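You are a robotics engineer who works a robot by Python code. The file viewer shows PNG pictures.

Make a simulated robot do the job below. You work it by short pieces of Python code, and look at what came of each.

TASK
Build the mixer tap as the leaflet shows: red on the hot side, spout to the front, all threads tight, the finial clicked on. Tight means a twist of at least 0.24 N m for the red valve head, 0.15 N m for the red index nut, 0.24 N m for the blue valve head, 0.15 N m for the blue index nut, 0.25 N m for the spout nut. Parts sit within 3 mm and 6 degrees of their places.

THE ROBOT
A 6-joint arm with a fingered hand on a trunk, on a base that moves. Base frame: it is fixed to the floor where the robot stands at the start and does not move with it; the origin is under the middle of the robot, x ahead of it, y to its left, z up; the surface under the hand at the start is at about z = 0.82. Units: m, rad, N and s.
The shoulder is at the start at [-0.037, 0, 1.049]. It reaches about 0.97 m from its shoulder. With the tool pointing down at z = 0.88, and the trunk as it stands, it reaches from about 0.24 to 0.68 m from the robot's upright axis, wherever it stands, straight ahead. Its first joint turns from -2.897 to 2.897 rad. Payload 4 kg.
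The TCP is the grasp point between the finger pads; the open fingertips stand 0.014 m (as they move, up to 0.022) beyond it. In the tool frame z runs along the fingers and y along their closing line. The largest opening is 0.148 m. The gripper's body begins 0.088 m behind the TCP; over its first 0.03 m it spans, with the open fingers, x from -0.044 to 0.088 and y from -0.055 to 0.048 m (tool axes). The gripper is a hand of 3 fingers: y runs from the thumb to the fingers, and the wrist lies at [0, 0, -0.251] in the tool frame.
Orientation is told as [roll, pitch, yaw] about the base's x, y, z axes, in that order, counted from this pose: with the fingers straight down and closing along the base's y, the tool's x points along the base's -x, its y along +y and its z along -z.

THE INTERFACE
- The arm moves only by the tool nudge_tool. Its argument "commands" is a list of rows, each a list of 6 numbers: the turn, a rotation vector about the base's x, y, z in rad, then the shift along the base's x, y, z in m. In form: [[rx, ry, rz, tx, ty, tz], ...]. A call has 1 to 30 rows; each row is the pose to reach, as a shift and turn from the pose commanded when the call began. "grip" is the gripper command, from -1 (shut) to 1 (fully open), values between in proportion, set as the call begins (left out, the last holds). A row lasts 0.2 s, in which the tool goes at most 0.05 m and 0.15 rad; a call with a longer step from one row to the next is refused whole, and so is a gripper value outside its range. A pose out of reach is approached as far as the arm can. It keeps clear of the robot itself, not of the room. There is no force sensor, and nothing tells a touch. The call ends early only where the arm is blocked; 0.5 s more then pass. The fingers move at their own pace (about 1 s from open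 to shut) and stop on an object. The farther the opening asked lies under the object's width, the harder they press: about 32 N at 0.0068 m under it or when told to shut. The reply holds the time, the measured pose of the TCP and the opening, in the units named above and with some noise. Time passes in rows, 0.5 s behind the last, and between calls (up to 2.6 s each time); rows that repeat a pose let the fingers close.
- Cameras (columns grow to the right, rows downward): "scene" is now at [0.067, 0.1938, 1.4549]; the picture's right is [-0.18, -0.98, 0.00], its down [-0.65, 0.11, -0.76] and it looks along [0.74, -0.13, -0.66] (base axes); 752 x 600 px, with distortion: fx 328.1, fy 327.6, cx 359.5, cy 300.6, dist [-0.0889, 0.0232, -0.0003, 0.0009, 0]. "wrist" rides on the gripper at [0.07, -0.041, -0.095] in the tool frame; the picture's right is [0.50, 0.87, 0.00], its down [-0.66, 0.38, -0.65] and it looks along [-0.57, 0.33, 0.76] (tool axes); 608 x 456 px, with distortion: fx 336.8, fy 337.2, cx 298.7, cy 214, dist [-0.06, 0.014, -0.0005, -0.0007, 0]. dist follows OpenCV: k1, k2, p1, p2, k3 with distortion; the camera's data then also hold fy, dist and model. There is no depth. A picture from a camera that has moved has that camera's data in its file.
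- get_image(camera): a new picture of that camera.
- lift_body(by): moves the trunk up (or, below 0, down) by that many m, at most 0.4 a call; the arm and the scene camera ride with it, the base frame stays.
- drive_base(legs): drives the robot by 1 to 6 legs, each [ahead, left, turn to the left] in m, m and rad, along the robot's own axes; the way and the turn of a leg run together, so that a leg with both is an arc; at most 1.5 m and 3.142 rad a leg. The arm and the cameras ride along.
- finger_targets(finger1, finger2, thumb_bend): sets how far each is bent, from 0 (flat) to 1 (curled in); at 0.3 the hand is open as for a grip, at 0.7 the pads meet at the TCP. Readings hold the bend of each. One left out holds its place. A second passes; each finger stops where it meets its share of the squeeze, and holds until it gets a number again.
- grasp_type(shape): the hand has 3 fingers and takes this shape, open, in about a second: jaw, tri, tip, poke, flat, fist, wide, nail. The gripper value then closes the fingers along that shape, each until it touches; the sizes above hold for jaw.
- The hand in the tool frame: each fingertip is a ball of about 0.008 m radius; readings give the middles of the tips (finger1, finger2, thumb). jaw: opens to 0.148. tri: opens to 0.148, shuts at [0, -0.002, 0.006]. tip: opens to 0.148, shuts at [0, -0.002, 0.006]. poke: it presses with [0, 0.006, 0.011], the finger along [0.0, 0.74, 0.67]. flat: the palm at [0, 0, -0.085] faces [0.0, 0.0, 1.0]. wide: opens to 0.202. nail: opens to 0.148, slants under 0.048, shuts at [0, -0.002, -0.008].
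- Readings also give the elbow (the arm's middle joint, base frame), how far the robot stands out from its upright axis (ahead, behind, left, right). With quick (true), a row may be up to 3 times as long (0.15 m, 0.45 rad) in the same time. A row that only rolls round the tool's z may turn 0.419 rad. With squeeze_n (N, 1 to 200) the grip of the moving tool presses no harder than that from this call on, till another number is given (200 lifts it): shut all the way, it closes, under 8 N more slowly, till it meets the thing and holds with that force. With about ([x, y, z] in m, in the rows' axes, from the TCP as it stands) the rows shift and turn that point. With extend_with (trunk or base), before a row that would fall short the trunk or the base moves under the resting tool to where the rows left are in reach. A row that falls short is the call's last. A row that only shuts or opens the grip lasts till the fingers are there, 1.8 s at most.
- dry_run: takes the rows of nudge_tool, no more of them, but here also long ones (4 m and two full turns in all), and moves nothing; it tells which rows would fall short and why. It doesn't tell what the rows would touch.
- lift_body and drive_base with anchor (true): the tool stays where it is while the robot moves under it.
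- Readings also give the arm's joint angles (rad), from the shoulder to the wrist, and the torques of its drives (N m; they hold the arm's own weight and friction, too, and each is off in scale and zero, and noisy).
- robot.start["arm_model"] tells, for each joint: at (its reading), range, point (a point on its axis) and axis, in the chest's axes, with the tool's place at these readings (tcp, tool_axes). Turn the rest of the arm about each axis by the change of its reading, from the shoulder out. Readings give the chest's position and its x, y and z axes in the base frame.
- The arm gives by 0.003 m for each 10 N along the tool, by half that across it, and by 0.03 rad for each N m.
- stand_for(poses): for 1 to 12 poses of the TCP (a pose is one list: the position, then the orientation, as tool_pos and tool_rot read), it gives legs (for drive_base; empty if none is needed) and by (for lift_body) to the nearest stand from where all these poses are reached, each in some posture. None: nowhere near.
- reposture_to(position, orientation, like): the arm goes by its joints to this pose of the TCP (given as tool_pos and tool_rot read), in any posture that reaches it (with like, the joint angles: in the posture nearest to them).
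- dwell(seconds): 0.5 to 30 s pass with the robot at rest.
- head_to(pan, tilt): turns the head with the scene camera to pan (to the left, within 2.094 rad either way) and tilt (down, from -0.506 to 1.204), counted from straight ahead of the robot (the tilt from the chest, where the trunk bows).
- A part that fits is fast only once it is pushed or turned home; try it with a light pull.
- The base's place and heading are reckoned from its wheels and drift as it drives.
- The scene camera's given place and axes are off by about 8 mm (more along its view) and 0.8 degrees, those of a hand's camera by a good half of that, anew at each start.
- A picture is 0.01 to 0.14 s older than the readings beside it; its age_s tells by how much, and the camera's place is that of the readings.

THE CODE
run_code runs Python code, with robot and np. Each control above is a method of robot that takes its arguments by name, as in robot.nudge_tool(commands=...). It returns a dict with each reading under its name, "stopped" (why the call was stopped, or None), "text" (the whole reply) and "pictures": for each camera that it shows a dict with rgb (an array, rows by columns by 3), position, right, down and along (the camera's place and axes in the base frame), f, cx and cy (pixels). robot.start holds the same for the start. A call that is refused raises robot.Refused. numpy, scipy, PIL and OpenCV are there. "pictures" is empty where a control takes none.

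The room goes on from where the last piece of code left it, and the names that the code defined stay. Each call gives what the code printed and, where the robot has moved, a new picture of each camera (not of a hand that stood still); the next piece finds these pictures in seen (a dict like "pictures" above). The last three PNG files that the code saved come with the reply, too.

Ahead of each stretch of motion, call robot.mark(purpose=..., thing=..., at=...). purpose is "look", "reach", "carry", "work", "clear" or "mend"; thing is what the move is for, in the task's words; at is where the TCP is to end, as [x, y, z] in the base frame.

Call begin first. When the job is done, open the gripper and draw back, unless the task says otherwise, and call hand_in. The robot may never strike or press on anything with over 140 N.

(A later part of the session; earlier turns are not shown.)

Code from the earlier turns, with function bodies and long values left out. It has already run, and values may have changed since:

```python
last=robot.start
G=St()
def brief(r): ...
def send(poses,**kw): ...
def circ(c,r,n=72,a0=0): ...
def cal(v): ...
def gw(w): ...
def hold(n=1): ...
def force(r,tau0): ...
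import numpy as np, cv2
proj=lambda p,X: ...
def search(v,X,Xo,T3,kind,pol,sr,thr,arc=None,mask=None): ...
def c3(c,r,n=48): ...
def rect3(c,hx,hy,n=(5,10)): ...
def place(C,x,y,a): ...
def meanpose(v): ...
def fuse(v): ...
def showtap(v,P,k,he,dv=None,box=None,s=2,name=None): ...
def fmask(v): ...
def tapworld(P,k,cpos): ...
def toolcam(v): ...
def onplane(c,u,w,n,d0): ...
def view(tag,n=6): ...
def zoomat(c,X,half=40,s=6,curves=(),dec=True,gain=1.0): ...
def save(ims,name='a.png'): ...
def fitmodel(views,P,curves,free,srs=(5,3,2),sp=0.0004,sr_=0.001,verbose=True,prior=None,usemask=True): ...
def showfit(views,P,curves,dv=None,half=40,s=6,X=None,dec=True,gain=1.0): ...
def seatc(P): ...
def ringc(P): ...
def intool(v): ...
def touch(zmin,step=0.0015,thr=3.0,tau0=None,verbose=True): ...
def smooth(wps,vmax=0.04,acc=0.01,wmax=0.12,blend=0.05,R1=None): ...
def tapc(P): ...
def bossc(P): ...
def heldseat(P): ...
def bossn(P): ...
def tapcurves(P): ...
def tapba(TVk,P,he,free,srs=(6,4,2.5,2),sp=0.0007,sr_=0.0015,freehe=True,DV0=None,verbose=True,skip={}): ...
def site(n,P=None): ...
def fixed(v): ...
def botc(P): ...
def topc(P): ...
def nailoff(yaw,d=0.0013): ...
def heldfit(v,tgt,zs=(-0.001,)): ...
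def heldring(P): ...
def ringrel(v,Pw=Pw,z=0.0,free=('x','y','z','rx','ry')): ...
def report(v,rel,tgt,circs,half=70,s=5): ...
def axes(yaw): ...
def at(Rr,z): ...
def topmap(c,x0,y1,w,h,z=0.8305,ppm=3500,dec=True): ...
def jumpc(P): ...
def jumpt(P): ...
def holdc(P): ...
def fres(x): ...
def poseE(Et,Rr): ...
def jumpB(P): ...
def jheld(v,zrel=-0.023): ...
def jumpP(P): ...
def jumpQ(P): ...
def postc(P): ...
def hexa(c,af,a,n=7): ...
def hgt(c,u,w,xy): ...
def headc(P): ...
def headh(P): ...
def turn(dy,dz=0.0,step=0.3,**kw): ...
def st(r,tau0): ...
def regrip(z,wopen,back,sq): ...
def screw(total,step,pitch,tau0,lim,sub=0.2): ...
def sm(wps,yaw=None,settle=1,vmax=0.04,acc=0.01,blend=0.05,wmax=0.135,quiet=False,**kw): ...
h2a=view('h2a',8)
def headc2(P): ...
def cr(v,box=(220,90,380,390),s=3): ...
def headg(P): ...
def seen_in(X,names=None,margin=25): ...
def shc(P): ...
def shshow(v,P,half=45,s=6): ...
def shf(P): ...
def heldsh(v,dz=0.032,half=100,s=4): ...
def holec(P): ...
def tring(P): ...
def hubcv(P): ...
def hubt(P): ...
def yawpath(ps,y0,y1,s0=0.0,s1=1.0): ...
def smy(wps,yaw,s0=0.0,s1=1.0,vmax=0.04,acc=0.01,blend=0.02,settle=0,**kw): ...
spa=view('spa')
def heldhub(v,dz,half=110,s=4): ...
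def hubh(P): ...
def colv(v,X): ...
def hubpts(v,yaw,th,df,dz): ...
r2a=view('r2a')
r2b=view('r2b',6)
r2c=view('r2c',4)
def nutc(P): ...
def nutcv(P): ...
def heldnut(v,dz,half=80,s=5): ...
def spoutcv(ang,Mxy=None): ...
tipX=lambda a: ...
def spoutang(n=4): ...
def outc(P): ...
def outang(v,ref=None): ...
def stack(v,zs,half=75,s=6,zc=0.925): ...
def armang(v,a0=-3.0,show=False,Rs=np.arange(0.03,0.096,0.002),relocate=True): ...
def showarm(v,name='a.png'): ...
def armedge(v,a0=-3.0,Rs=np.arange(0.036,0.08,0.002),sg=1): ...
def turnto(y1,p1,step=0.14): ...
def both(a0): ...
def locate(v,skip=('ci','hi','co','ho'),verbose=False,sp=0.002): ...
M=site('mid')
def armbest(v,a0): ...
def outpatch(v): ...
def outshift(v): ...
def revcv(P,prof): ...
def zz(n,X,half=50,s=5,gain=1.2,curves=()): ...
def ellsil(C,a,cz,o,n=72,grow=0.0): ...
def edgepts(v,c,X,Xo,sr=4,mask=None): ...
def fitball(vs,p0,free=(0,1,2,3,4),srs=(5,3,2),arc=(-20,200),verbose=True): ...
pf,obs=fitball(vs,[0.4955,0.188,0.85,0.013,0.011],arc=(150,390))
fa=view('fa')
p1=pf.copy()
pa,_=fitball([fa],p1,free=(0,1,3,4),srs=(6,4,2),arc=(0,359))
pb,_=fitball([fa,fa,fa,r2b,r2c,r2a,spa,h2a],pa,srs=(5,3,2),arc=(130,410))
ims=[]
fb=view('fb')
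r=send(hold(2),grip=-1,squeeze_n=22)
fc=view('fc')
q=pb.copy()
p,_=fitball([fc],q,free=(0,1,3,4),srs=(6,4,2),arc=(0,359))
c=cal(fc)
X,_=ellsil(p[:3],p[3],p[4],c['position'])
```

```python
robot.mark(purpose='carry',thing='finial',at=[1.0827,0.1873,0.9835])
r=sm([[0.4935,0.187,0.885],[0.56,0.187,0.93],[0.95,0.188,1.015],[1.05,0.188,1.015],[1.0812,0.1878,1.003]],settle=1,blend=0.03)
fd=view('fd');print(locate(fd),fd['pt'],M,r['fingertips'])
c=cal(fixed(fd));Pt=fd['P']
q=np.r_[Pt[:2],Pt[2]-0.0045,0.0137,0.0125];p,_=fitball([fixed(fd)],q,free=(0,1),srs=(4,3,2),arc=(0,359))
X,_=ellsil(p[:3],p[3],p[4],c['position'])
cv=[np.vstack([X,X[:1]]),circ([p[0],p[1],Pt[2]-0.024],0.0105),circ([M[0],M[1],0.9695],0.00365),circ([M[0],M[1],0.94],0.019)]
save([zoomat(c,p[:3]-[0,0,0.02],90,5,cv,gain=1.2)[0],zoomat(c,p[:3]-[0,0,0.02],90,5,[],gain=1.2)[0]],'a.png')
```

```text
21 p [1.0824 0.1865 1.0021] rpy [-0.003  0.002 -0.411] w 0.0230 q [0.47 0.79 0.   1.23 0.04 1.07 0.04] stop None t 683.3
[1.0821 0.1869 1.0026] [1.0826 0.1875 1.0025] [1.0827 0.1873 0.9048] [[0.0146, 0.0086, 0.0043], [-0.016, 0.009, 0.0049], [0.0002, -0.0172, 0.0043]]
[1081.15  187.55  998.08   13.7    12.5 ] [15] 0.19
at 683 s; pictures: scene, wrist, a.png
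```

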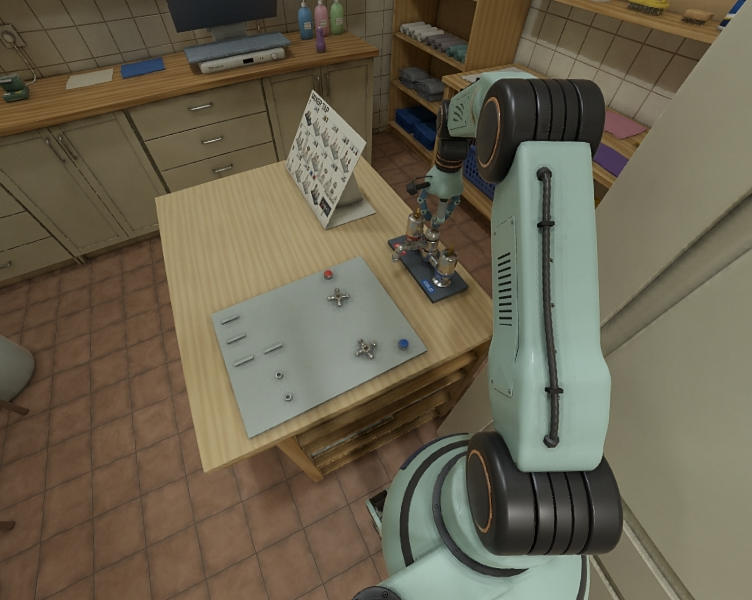

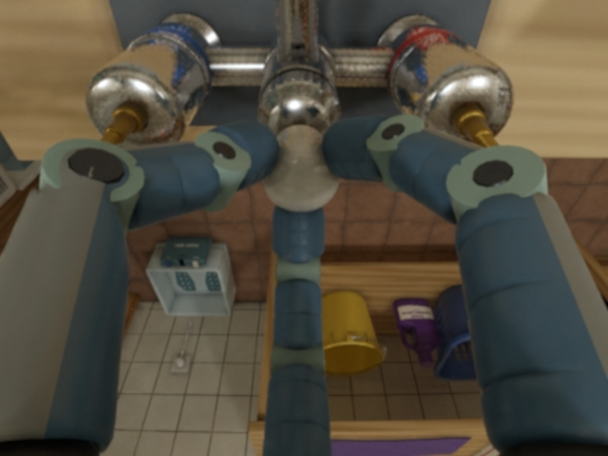

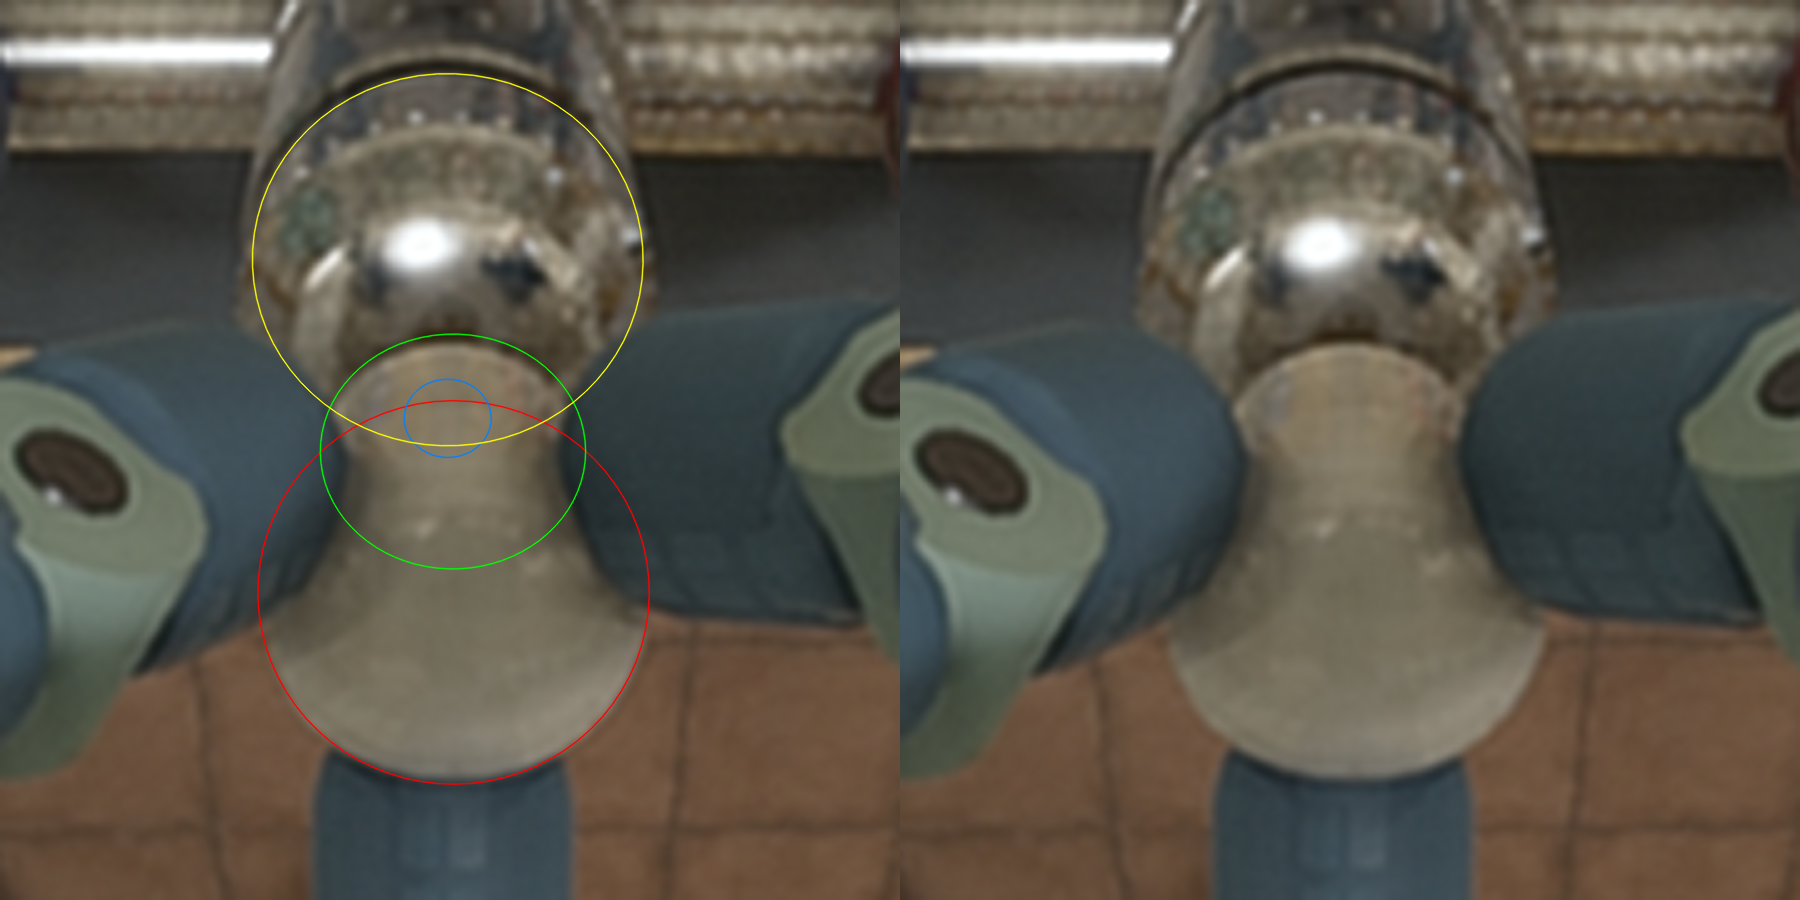

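```python
r=sm([[1.0820,0.1878,0.997]],settle=0,vmax=0.006,acc=0.006)
tau0=np.array(r['joint torques'])
hit,F=touch(0.983,step=0.0015,thr=4,tau0=tau0)
fe=view('fe');print(locate(fe),fe['pt'],M,last['fingertips'])
c=cal(fixed(fe));Pt=fe['P']
cv=[circ([Pt[0],Pt[1],Pt[2]-0.024],0.0105),circ([M[0],M[1],0.959],0.0105),circ([M[0],M[1],0.94],0.019)]
save([zoomat(c,Pt-[0,0,0.024],70,6,cv,gain=1.2)[0],zoomat(c,Pt-[0,0,0.024],70,6,[],gain=1.2)[0]],'a.png')
```

```text
3 p [1.0831 0.1867 0.9957] rpy [-0.003  0.002 -0.411] w 0.0230 q [0.47 0.79 0.   1.24 0.04 1.05 0.04] stop None t 684.3
 z 0.9955 [1.0829, 0.1867, 0.9954] [ 0.2  0.3 -0.5] 0.023
 z 0.994 [1.082, 0.1862, 0.9926] [ 0.3  0.4 -1. ] 0.023
 z 0.9925 [1.0824, 0.1873, 0.9919] [ 0.3  0.3 -0.4] 0.023
 z 0.991 [1.0834, 0.1871, 0.9909] [ 0.5  0.4 -0.1] 0.0223
 z 0.9895 [1.0826, 0.1863, 0.9883] [ 0.5  0.7 -0.8] 0.0219
 z 0.988 [1.0831, 0.1884, 0.9889] [ 0.2  0.6 -0.4] 0.0219
 z 0.9865 [1.084, 0.1873, 0.9882] [ 0.4  0.8 -2.9] 0.0221
 z 0.985 [1.0824, 0.1861, 0.9861] [ 0.4  1.1 -4.1] 0.0221
[1.0822 0.1863 0.987 ] [1.0827 0.187  0.9864] [1.0827 0.1873 0.9048] [[0.015, 0.0088, 0.0048], [-0.016, 0.009, 0.0049], [0.0002, -0.0157, 0.0051]]
at 688 s; pictures: scene, wrist, a.png
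```

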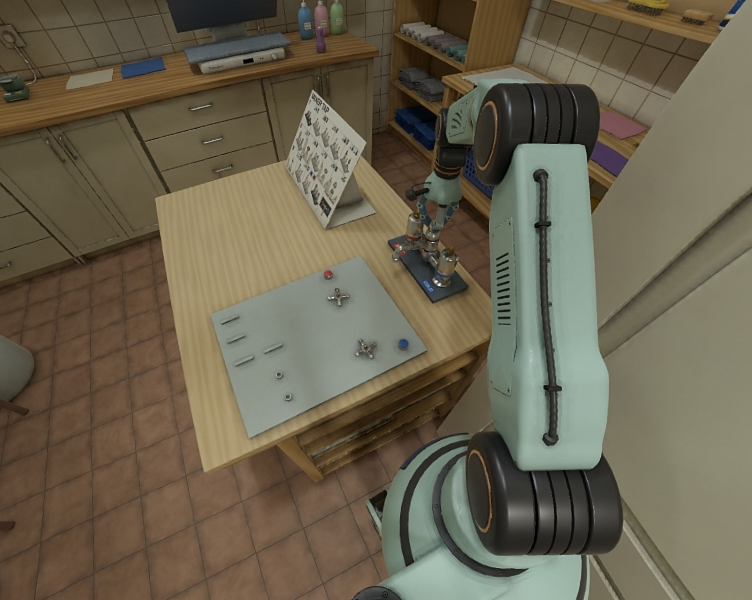

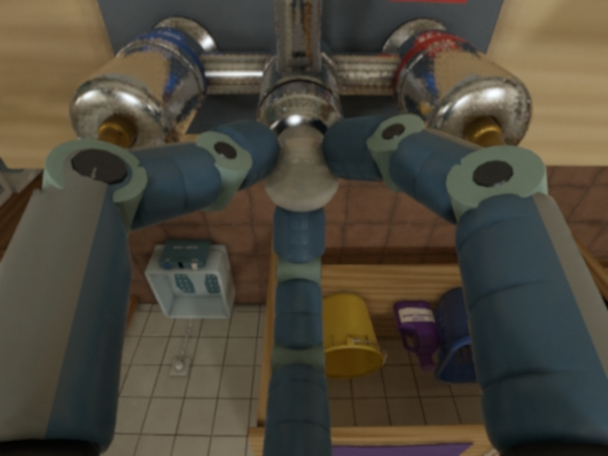

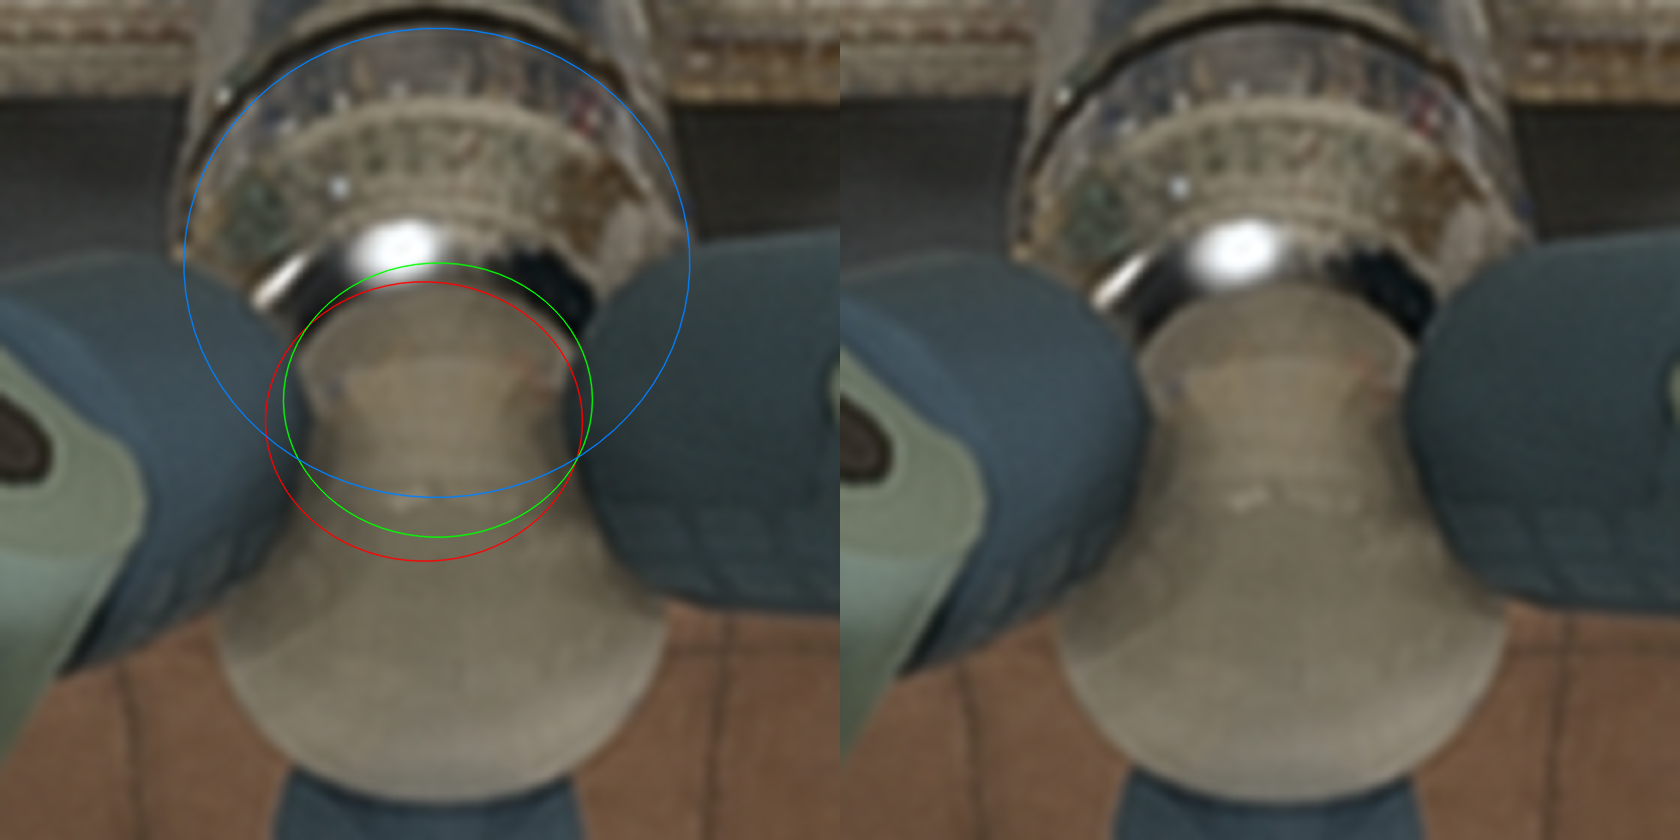

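```python
robot.mark(purpose='work',thing='finial',at=[1.0827,0.1873,0.9825])
for k in range(6):
    r=send([(G.p-[0,0,0.0015],G.R)],grip=-1,squeeze_n=30);F=force(r,tau0)
    print(round(G.p[2],4),r['tool_pos'],np.round(F,1),r['width'],[round(t[2],4) for t in r['fingertips']])
    if F[2]<-20 or np.hypot(F[0],F[1])>8 or r['width']<0.019: break
ff=view('ff');print(locate(ff),ff['pt'],M,last['fingertips'])
c=cal(fixed(ff));Pt=ff['P']
cv=[circ([Pt[0],Pt[1],Pt[2]-0.024],0.0105),circ([M[0],M[1],0.959],0.0105),circ([M[0],M[1],0.94],0.019)]
save([zoomat(c,Pt-[0,0,0.024],70,6,cv,gain=1.2)[0],zoomat(c,Pt-[0,0,0.024],70,6,[],gain=1.2)[0]],'a.png')
```

```text
0.9835 [1.0822, 0.1858, 0.9856] [ 0.9  1.4 -7.1] 0.0225 [0.0048, 0.0055, 0.0051]
0.982 [1.0823, 0.1858, 0.9854] [ 0.4  0.3 -9.1] 0.0226 [0.0048, 0.0055, 0.0051]
0.9805 [1.0823, 0.1859, 0.9852] [  1.3   2.5 -13.9] 0.0227 [0.0048, 0.0055, 0.0051]
0.979 [1.0823, 0.1858, 0.9852] [  0.5   0.5 -15.5] 0.0228 [0.0048, 0.0043, 0.004]
0.9775 [1.0823, 0.1858, 0.985] [  1.    2.1 -17.3] 0.0231 [0.0048, 0.0043, 0.004]
0.976 [1.0821, 0.186, 0.9857] [  1.    2.7 -21.8] 0.024 [0.0048, 0.0043, 0.004]
[1.0822 0.1863 0.9855] [1.0831 0.1856 0.9852] [1.0827 0.1873 0.9048] [[0.015, 0.0088, 0.0048], [-0.0152, 0.0084, 0.0043], [0.0, -0.0169, 0.004]]
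at 691 s; pictures: scene, wrist, a.png
```

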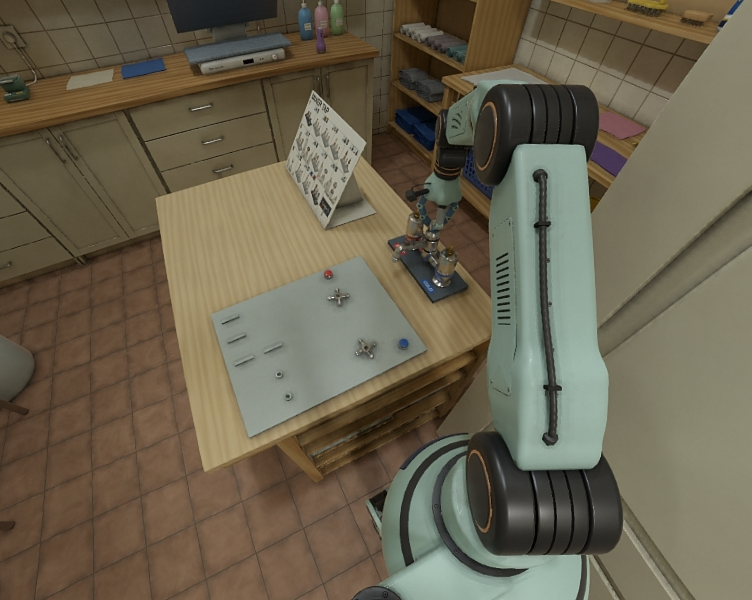

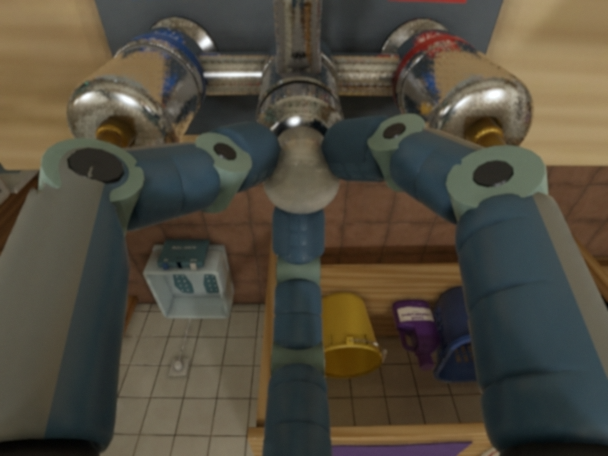

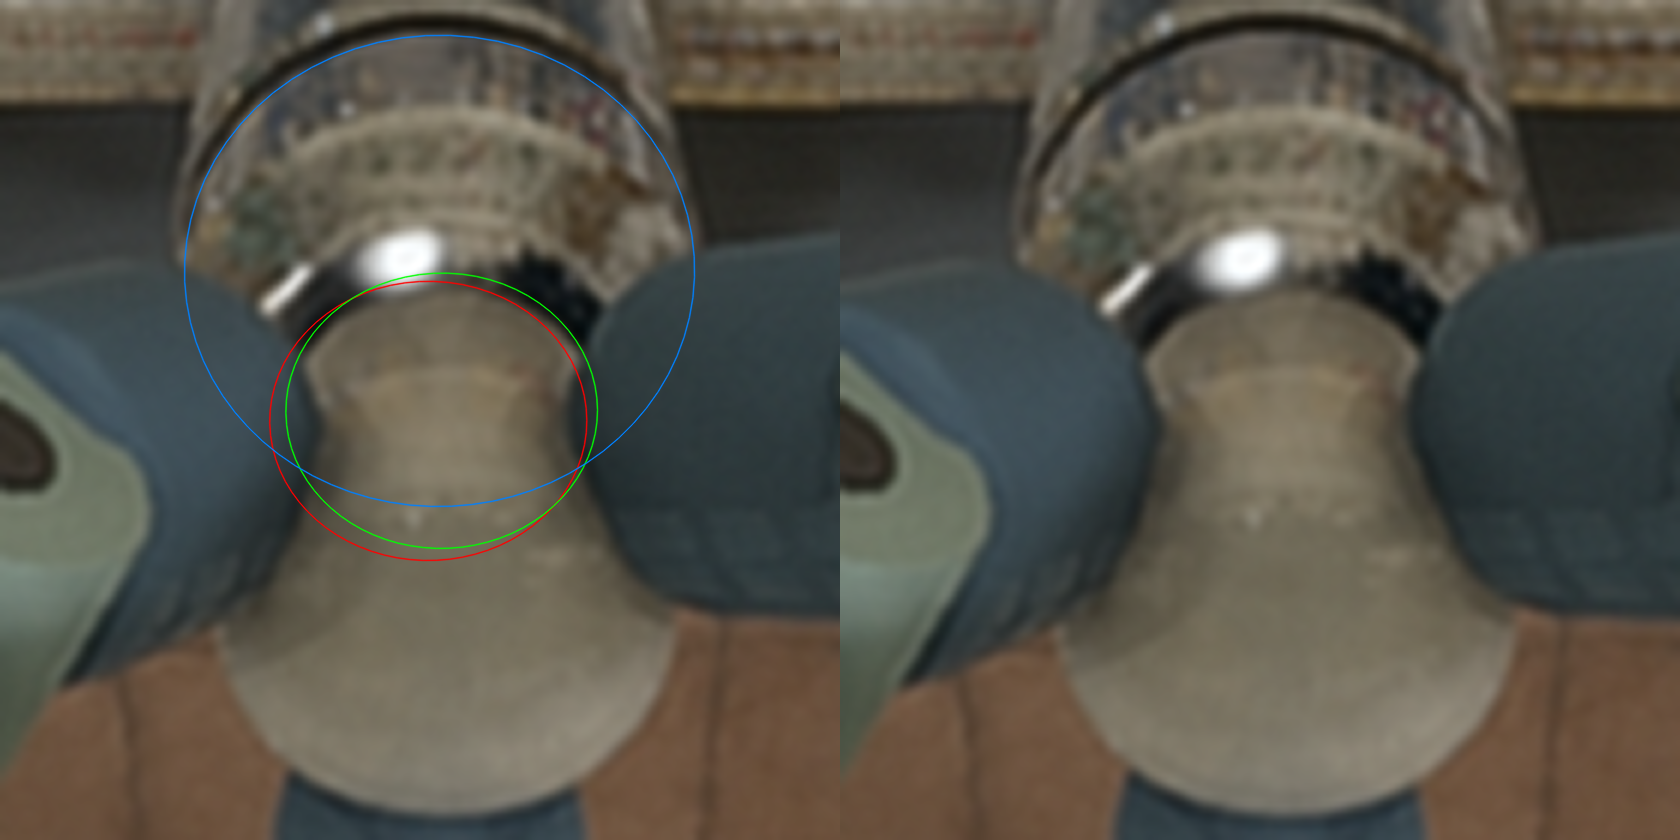

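```python
for k in range(5):
    r=send([(G.p-[0,0,0.0015],G.R)],grip=-1,squeeze_n=35);F=force(r,tau0)
    print(round(G.p[2],4),r['tool_pos'],np.round(F,1),r['width'],[round(t[2],4) for t in r['fingertips']])
    if F[2]<-34 or np.hypot(F[0],F[1])>9 or r['width']<0.019 or r['tool_pos'][2]<0.9825: break
fg=view('fg');print(locate(fg),fg['pt'],M,last['fingertips'])
ims=[]
for v in (fe,ff,fg):
    c=cal(fixed(v));cv=[circ([M[0],M[1],0.959],0.0098),circ([M[0],M[1],0.9625],0.0098),circ([M[0],M[1],0.94],0.019)]
    ims.append(zoomat(c,np.r_[M[:2],0.962],50,6,cv,gain=1.2)[0])
save(ims,'a.png')
```

```text
0.9745 [1.082, 0.186, 0.9856] [ -1.3   1.3 -22.9] 0.0241 [0.0049, 0.0043, 0.004]
0.973 [1.0821, 0.186, 0.9855] [  0.3   2.9 -26.1] 0.0242 [0.0049, 0.0043, 0.004]
0.9715 [1.0822, 0.186, 0.9854] [  1.3   3.5 -28.3] 0.0243 [0.0049, 0.0043, 0.004]
0.97 [1.0822, 0.186, 0.9852] [  1.6   3.2 -32. ] 0.0245 [0.0049, 0.0043, 0.004]
0.9685 [1.0837, 0.1857, 0.9852] [  0.6   0.7 -33.2] 0.0249 [0.0052, 0.0043, 0.004]
[1.0823 0.1861 0.9849] [1.0831 0.1862 0.9842] [1.0827 0.1873 0.9048] [[0.0144, 0.0096, 0.0052], [-0.0152, 0.0084, 0.0043], [0.0, -0.0169, 0.004]]
at 693 s; pictures: scene, wrist, a.png
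```

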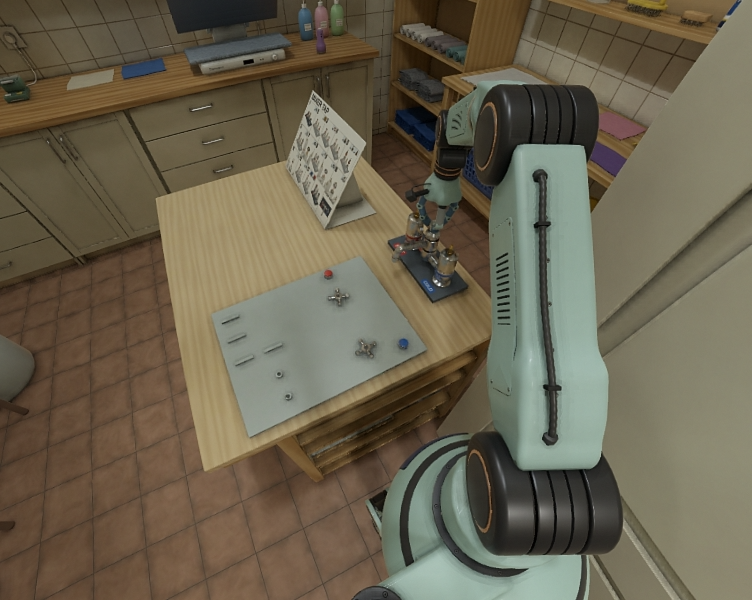

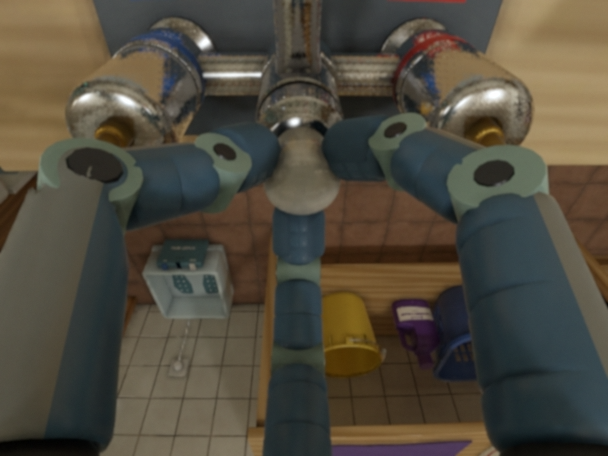

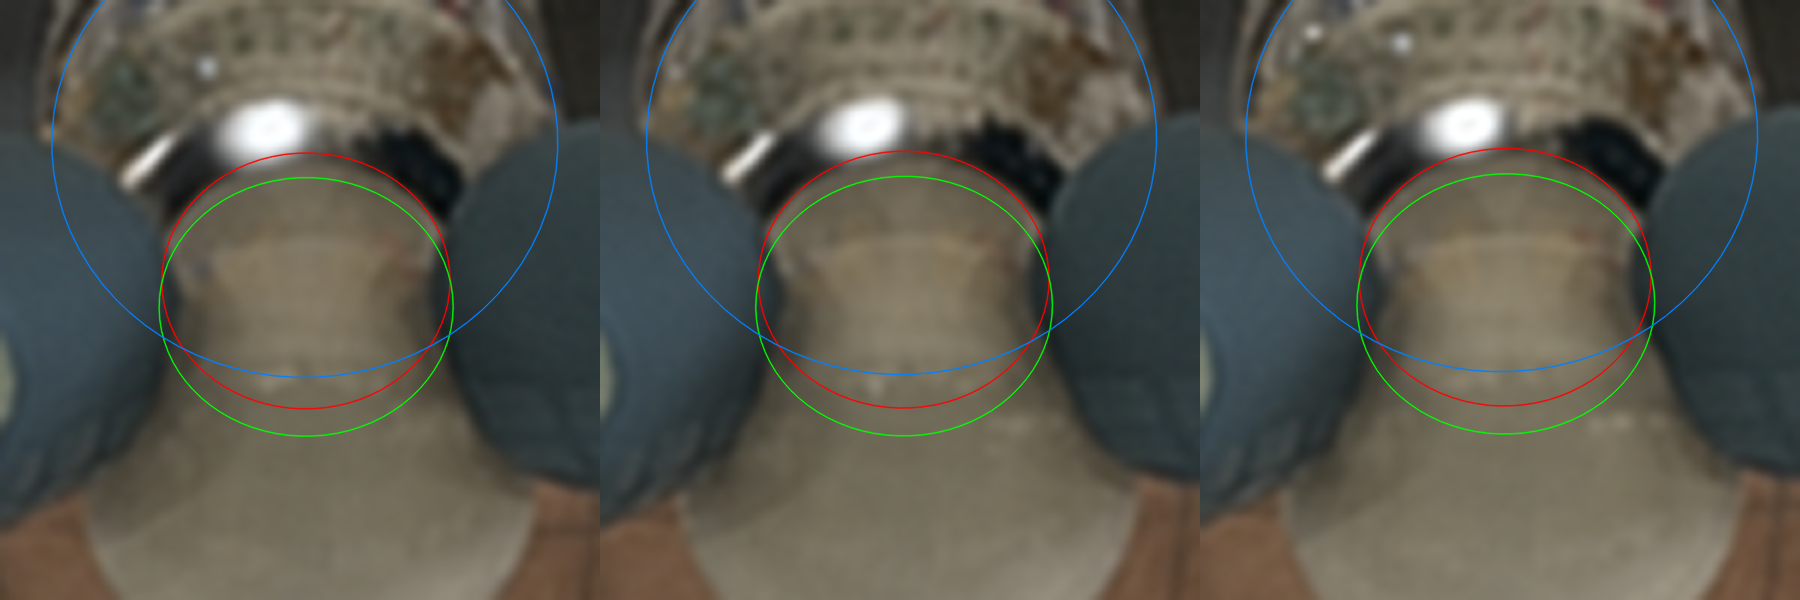

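```python
r=send([(np.r_[G.p[:2],z],G.R) for z in (0.974,0.980,0.9855)]);print(r['tool_pos'],np.round(force(r,tau0),1),r['width'])
for k in range(5):
    r=send([(G.p+[0,0,0.0012],G.R)]);F=force(r,tau0)
    print(round(G.p[2],4),r['tool_pos'],np.round(F,1),r['width'],[round(t[2],4) for t in r['fingertips']])
    if F[2]>5.5: break
fh=view('fh');print(locate(fh),fh['pt'],M,last['fingertips'])
ims=[]
for v in (fe,fg,fh):
    c=cal(fixed(v));cv=[circ([M[0],M[1],0.959],0.0098),circ([M[0],M[1],0.9625],0.0098),circ([M[0],M[1],0.94],0.019)]
    ims.append(zoomat(c,np.r_[M[:2],0.962],50,6,cv,gain=1.2)[0])
save(ims,'a.png')
```

```text
[1.0824, 0.1862, 0.9866] [ 0.1 -0.7  0.8] 0.0245
0.9867 [1.0824, 0.1863, 0.9867] [0.2 0.4 1. ] 0.0245 [0.0045, 0.0043, 0.004]
0.9879 [1.0824, 0.1864, 0.9869] [0.2 0.8 5.8] 0.0246 [0.0045, 0.0043, 0.004]
[1.0822 0.1867 0.9864] [1.0826 0.1869 0.9865] [1.0827 0.1873 0.9048] [[0.0153, 0.0079, 0.0045], [-0.0152, 0.0084, 0.0043], [0.0, -0.0169, 0.004]]
at 694 s; pictures: scene, wrist, a.png
```

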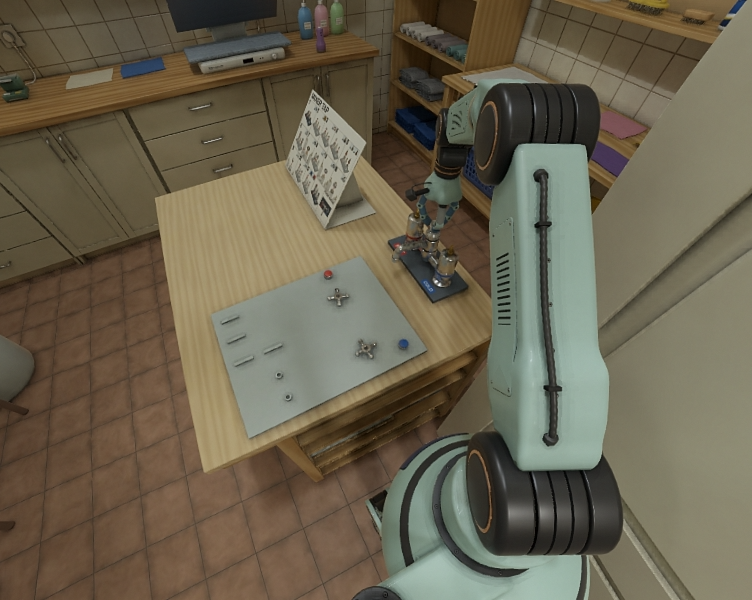

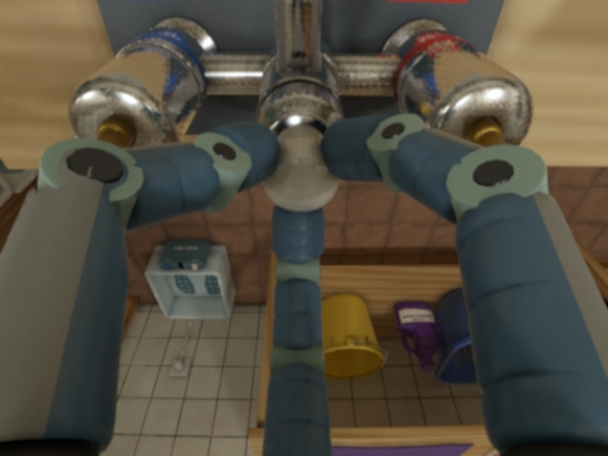

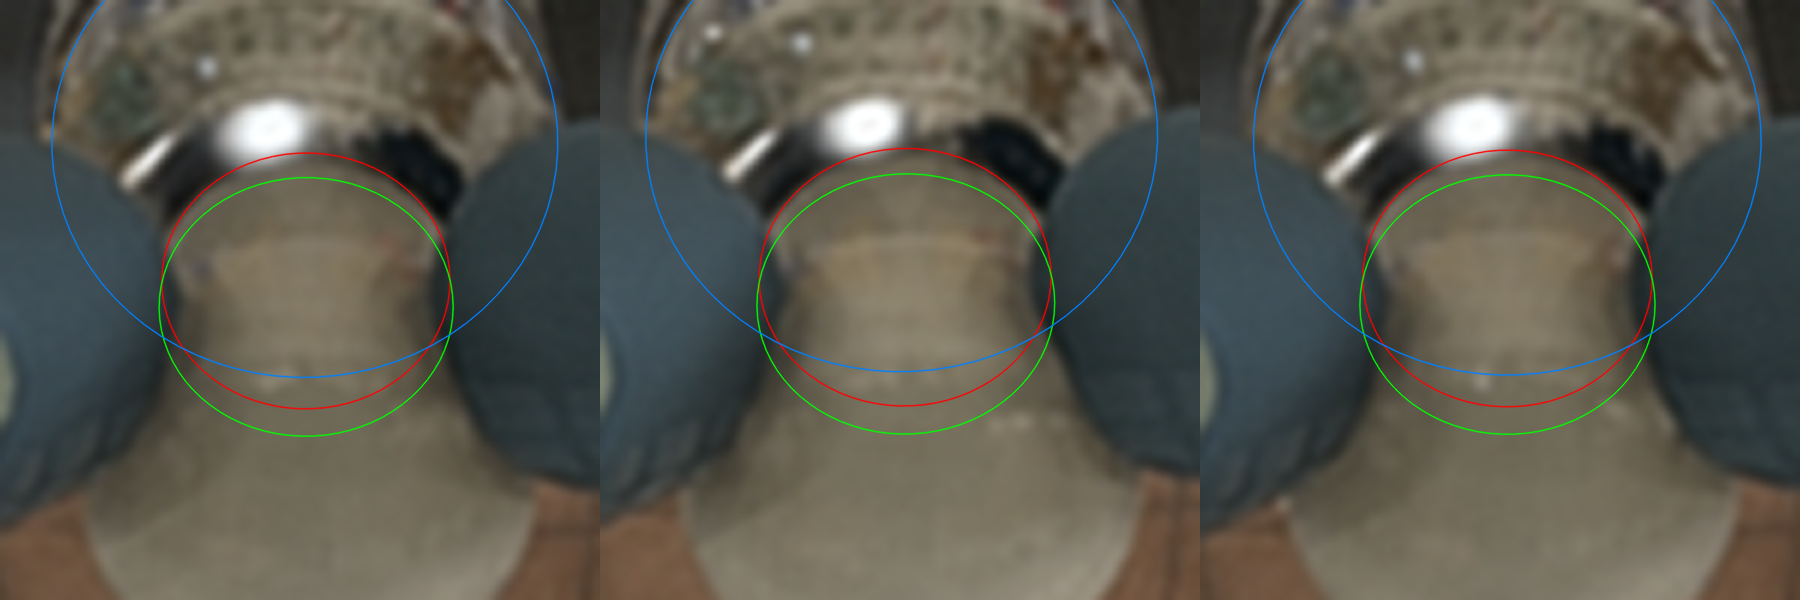

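```python
for k in range(2):
    r=send([(G.p+[0,0,0.0012],G.R)]);F=force(r,tau0)
    print(round(G.p[2],4),r['tool_pos'],np.round(F,1),r['width'],[round(t[2],4) for t in r['fingertips']])
    if F[2]>9: break
fi=view('fi');print(locate(fi),fi['pt'],M,last['fingertips'])
ims=[]
for v in (fe,fh,fi):
    c=cal(fixed(v));cv=[circ([M[0],M[1],0.959],0.0098),circ([M[0],M[1],0.9625],0.0098),circ([M[0],M[1],0.94],0.019)]
    ims.append(zoomat(c,np.r_[M[:2],0.962],50,6,cv,gain=1.2)[0])
save(ims,'a.png')
```

```text
0.9891 [1.0841, 0.1871, 0.9902] [0.3 0.1 0.1] 0.0245 [0.0045, 0.0043, 0.004]
0.9903 [1.0842, 0.1872, 0.9897] [0.5 0.8 0.4] 0.0245 [0.0045, 0.0043, 0.004]
[1.0826 0.1875 0.9902] [1.083  0.1876 0.9892] [1.0827 0.1873 0.9048] [[0.0153, 0.0079, 0.0045], [-0.0152, 0.0084, 0.0043], [0.0, -0.0169, 0.004]]
at 695 s; pictures: scene, wrist, a.png
```

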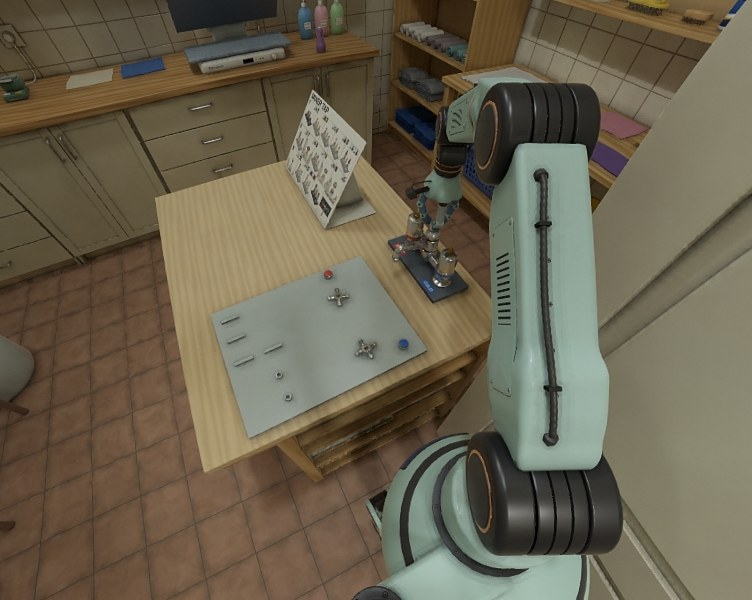

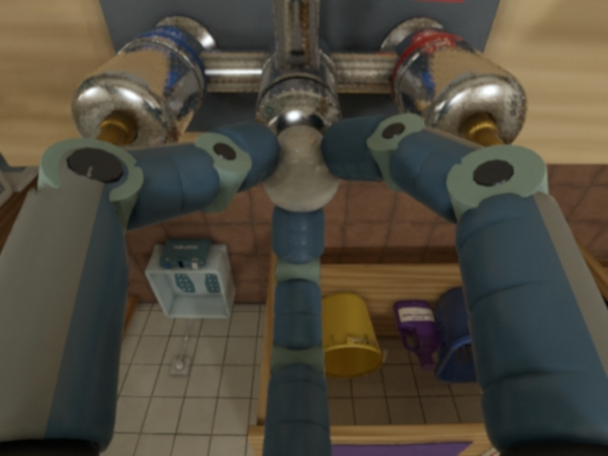

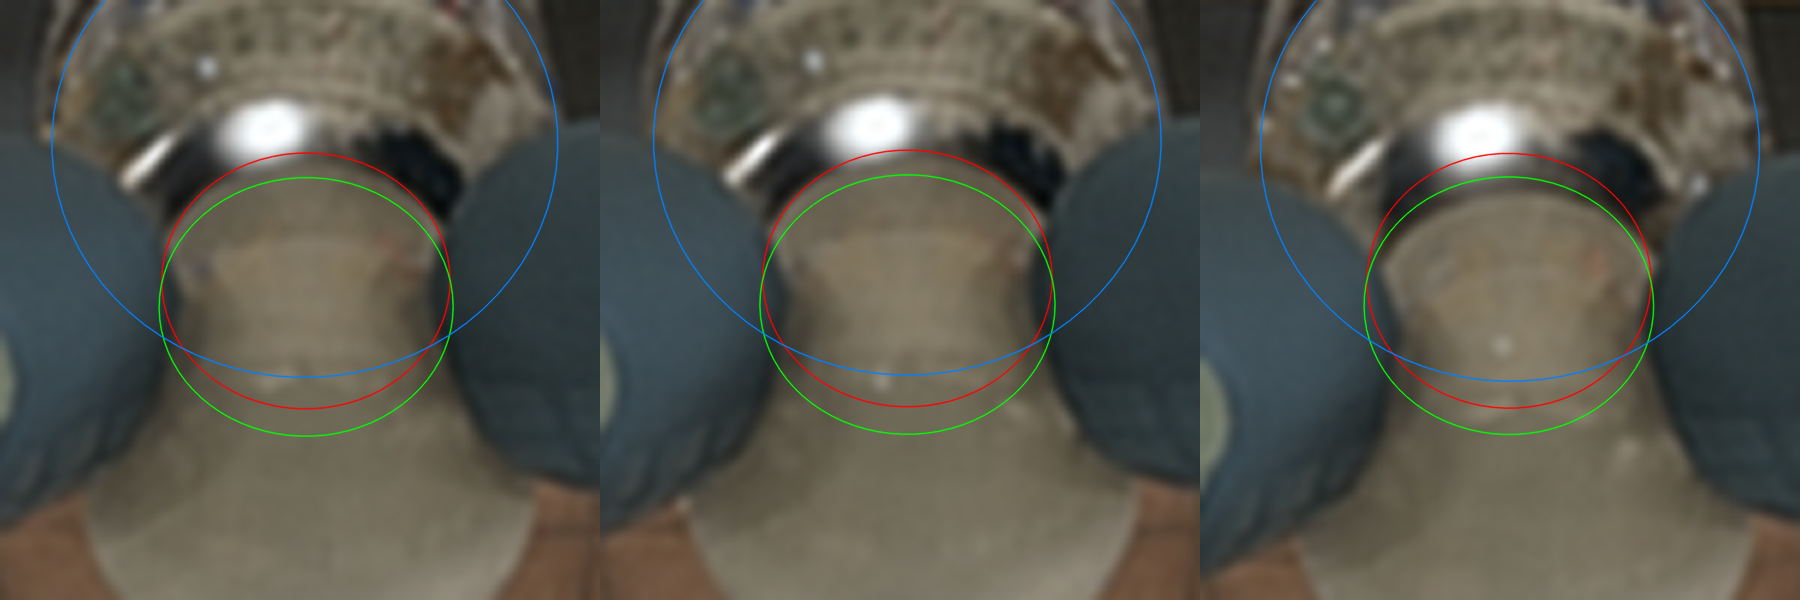

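```python
robot.mark(purpose='work',thing='finial',at=[1.0827,0.1873,0.9865])
r=send([(np.r_[G.p[:2],z],G.R) for z in (0.994,0.998,0.998)],grip=-1,squeeze_n=30);tau0=np.array(r['joint torques']);print(brief(r))
r=send([(np.r_[G.p[:2],z],G.R) for z in (0.995,0.9925,0.9905)]);print(r['tool_pos'],np.round(force(r,tau0),1))
for k in range(10):
    r=send([(G.p-[0,0,0.001 if k<6 else 0.002],G.R)]);F=force(r,tau0)
    print(round(G.p[2],4),r['tool_pos'],np.round(F,1),r['width'])
    if F[2]<-17: break
fj=view('fj');print(locate(fj),fj['pt'])
ims=[]
for v in (fe,fh,fj):
    c=cal(fixed(v));cv=[circ([M[0],M[1],0.959],0.0098),circ([M[0],M[1],0.9625],0.0098),circ([M[0],M[1],0.94],0.019)]
    ims.append(zoomat(c,np.r_[M[:2],0.962],50,6,cv,gain=1.2)[0])
save(ims,'a.png')
```

```text
p [1.0828 0.1867 0.999 ] rpy [-0.003  0.002 -0.413] w 0.0241 q [0.47 0.79 0.   1.23 0.04 1.06 0.05] stop None t 696.3
[1.0822, 0.1874, 0.9912] [ 0.3  0.5 -1.7]
0.9895 [1.0827, 0.1866, 0.9897] [ 0.1  0.6 -1. ] 0.0241
0.9885 [1.0825, 0.1856, 0.9891] [ 0.   0.5 -0.8] 0.0241
0.9875 [1.0817, 0.1856, 0.9881] [ 0.2  0.5 -1. ] 0.0241
0.9865 [1.0817, 0.1858, 0.9871] [-0.1  0.2 -1.6] 0.0241
0.9855 [1.0817, 0.1858, 0.9869] [ 0.1 -0.  -2.3] 0.0242
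0.9845 [1.083, 0.1866, 0.986] [-0.4  0.9 -4.2] 0.0242
0.9825 [1.0829, 0.1867, 0.9859] [-1.   2.8 -8.1] 0.0242
0.9805 [1.0829, 0.1867, 0.9857] [ -1.3   3.6 -12. ] 0.0241
0.9785 [1.083, 0.1867, 0.9856] [  0.2   3.1 -16.7] 0.0242
0.9765 [1.0825, 0.1867, 0.9845] [ -0.7   3.6 -21. ] 0.0242
[1.082  0.1865 0.9857] [1.0827 0.1868 0.9849]
at 701 s; pictures: scene, wrist, a.png
```

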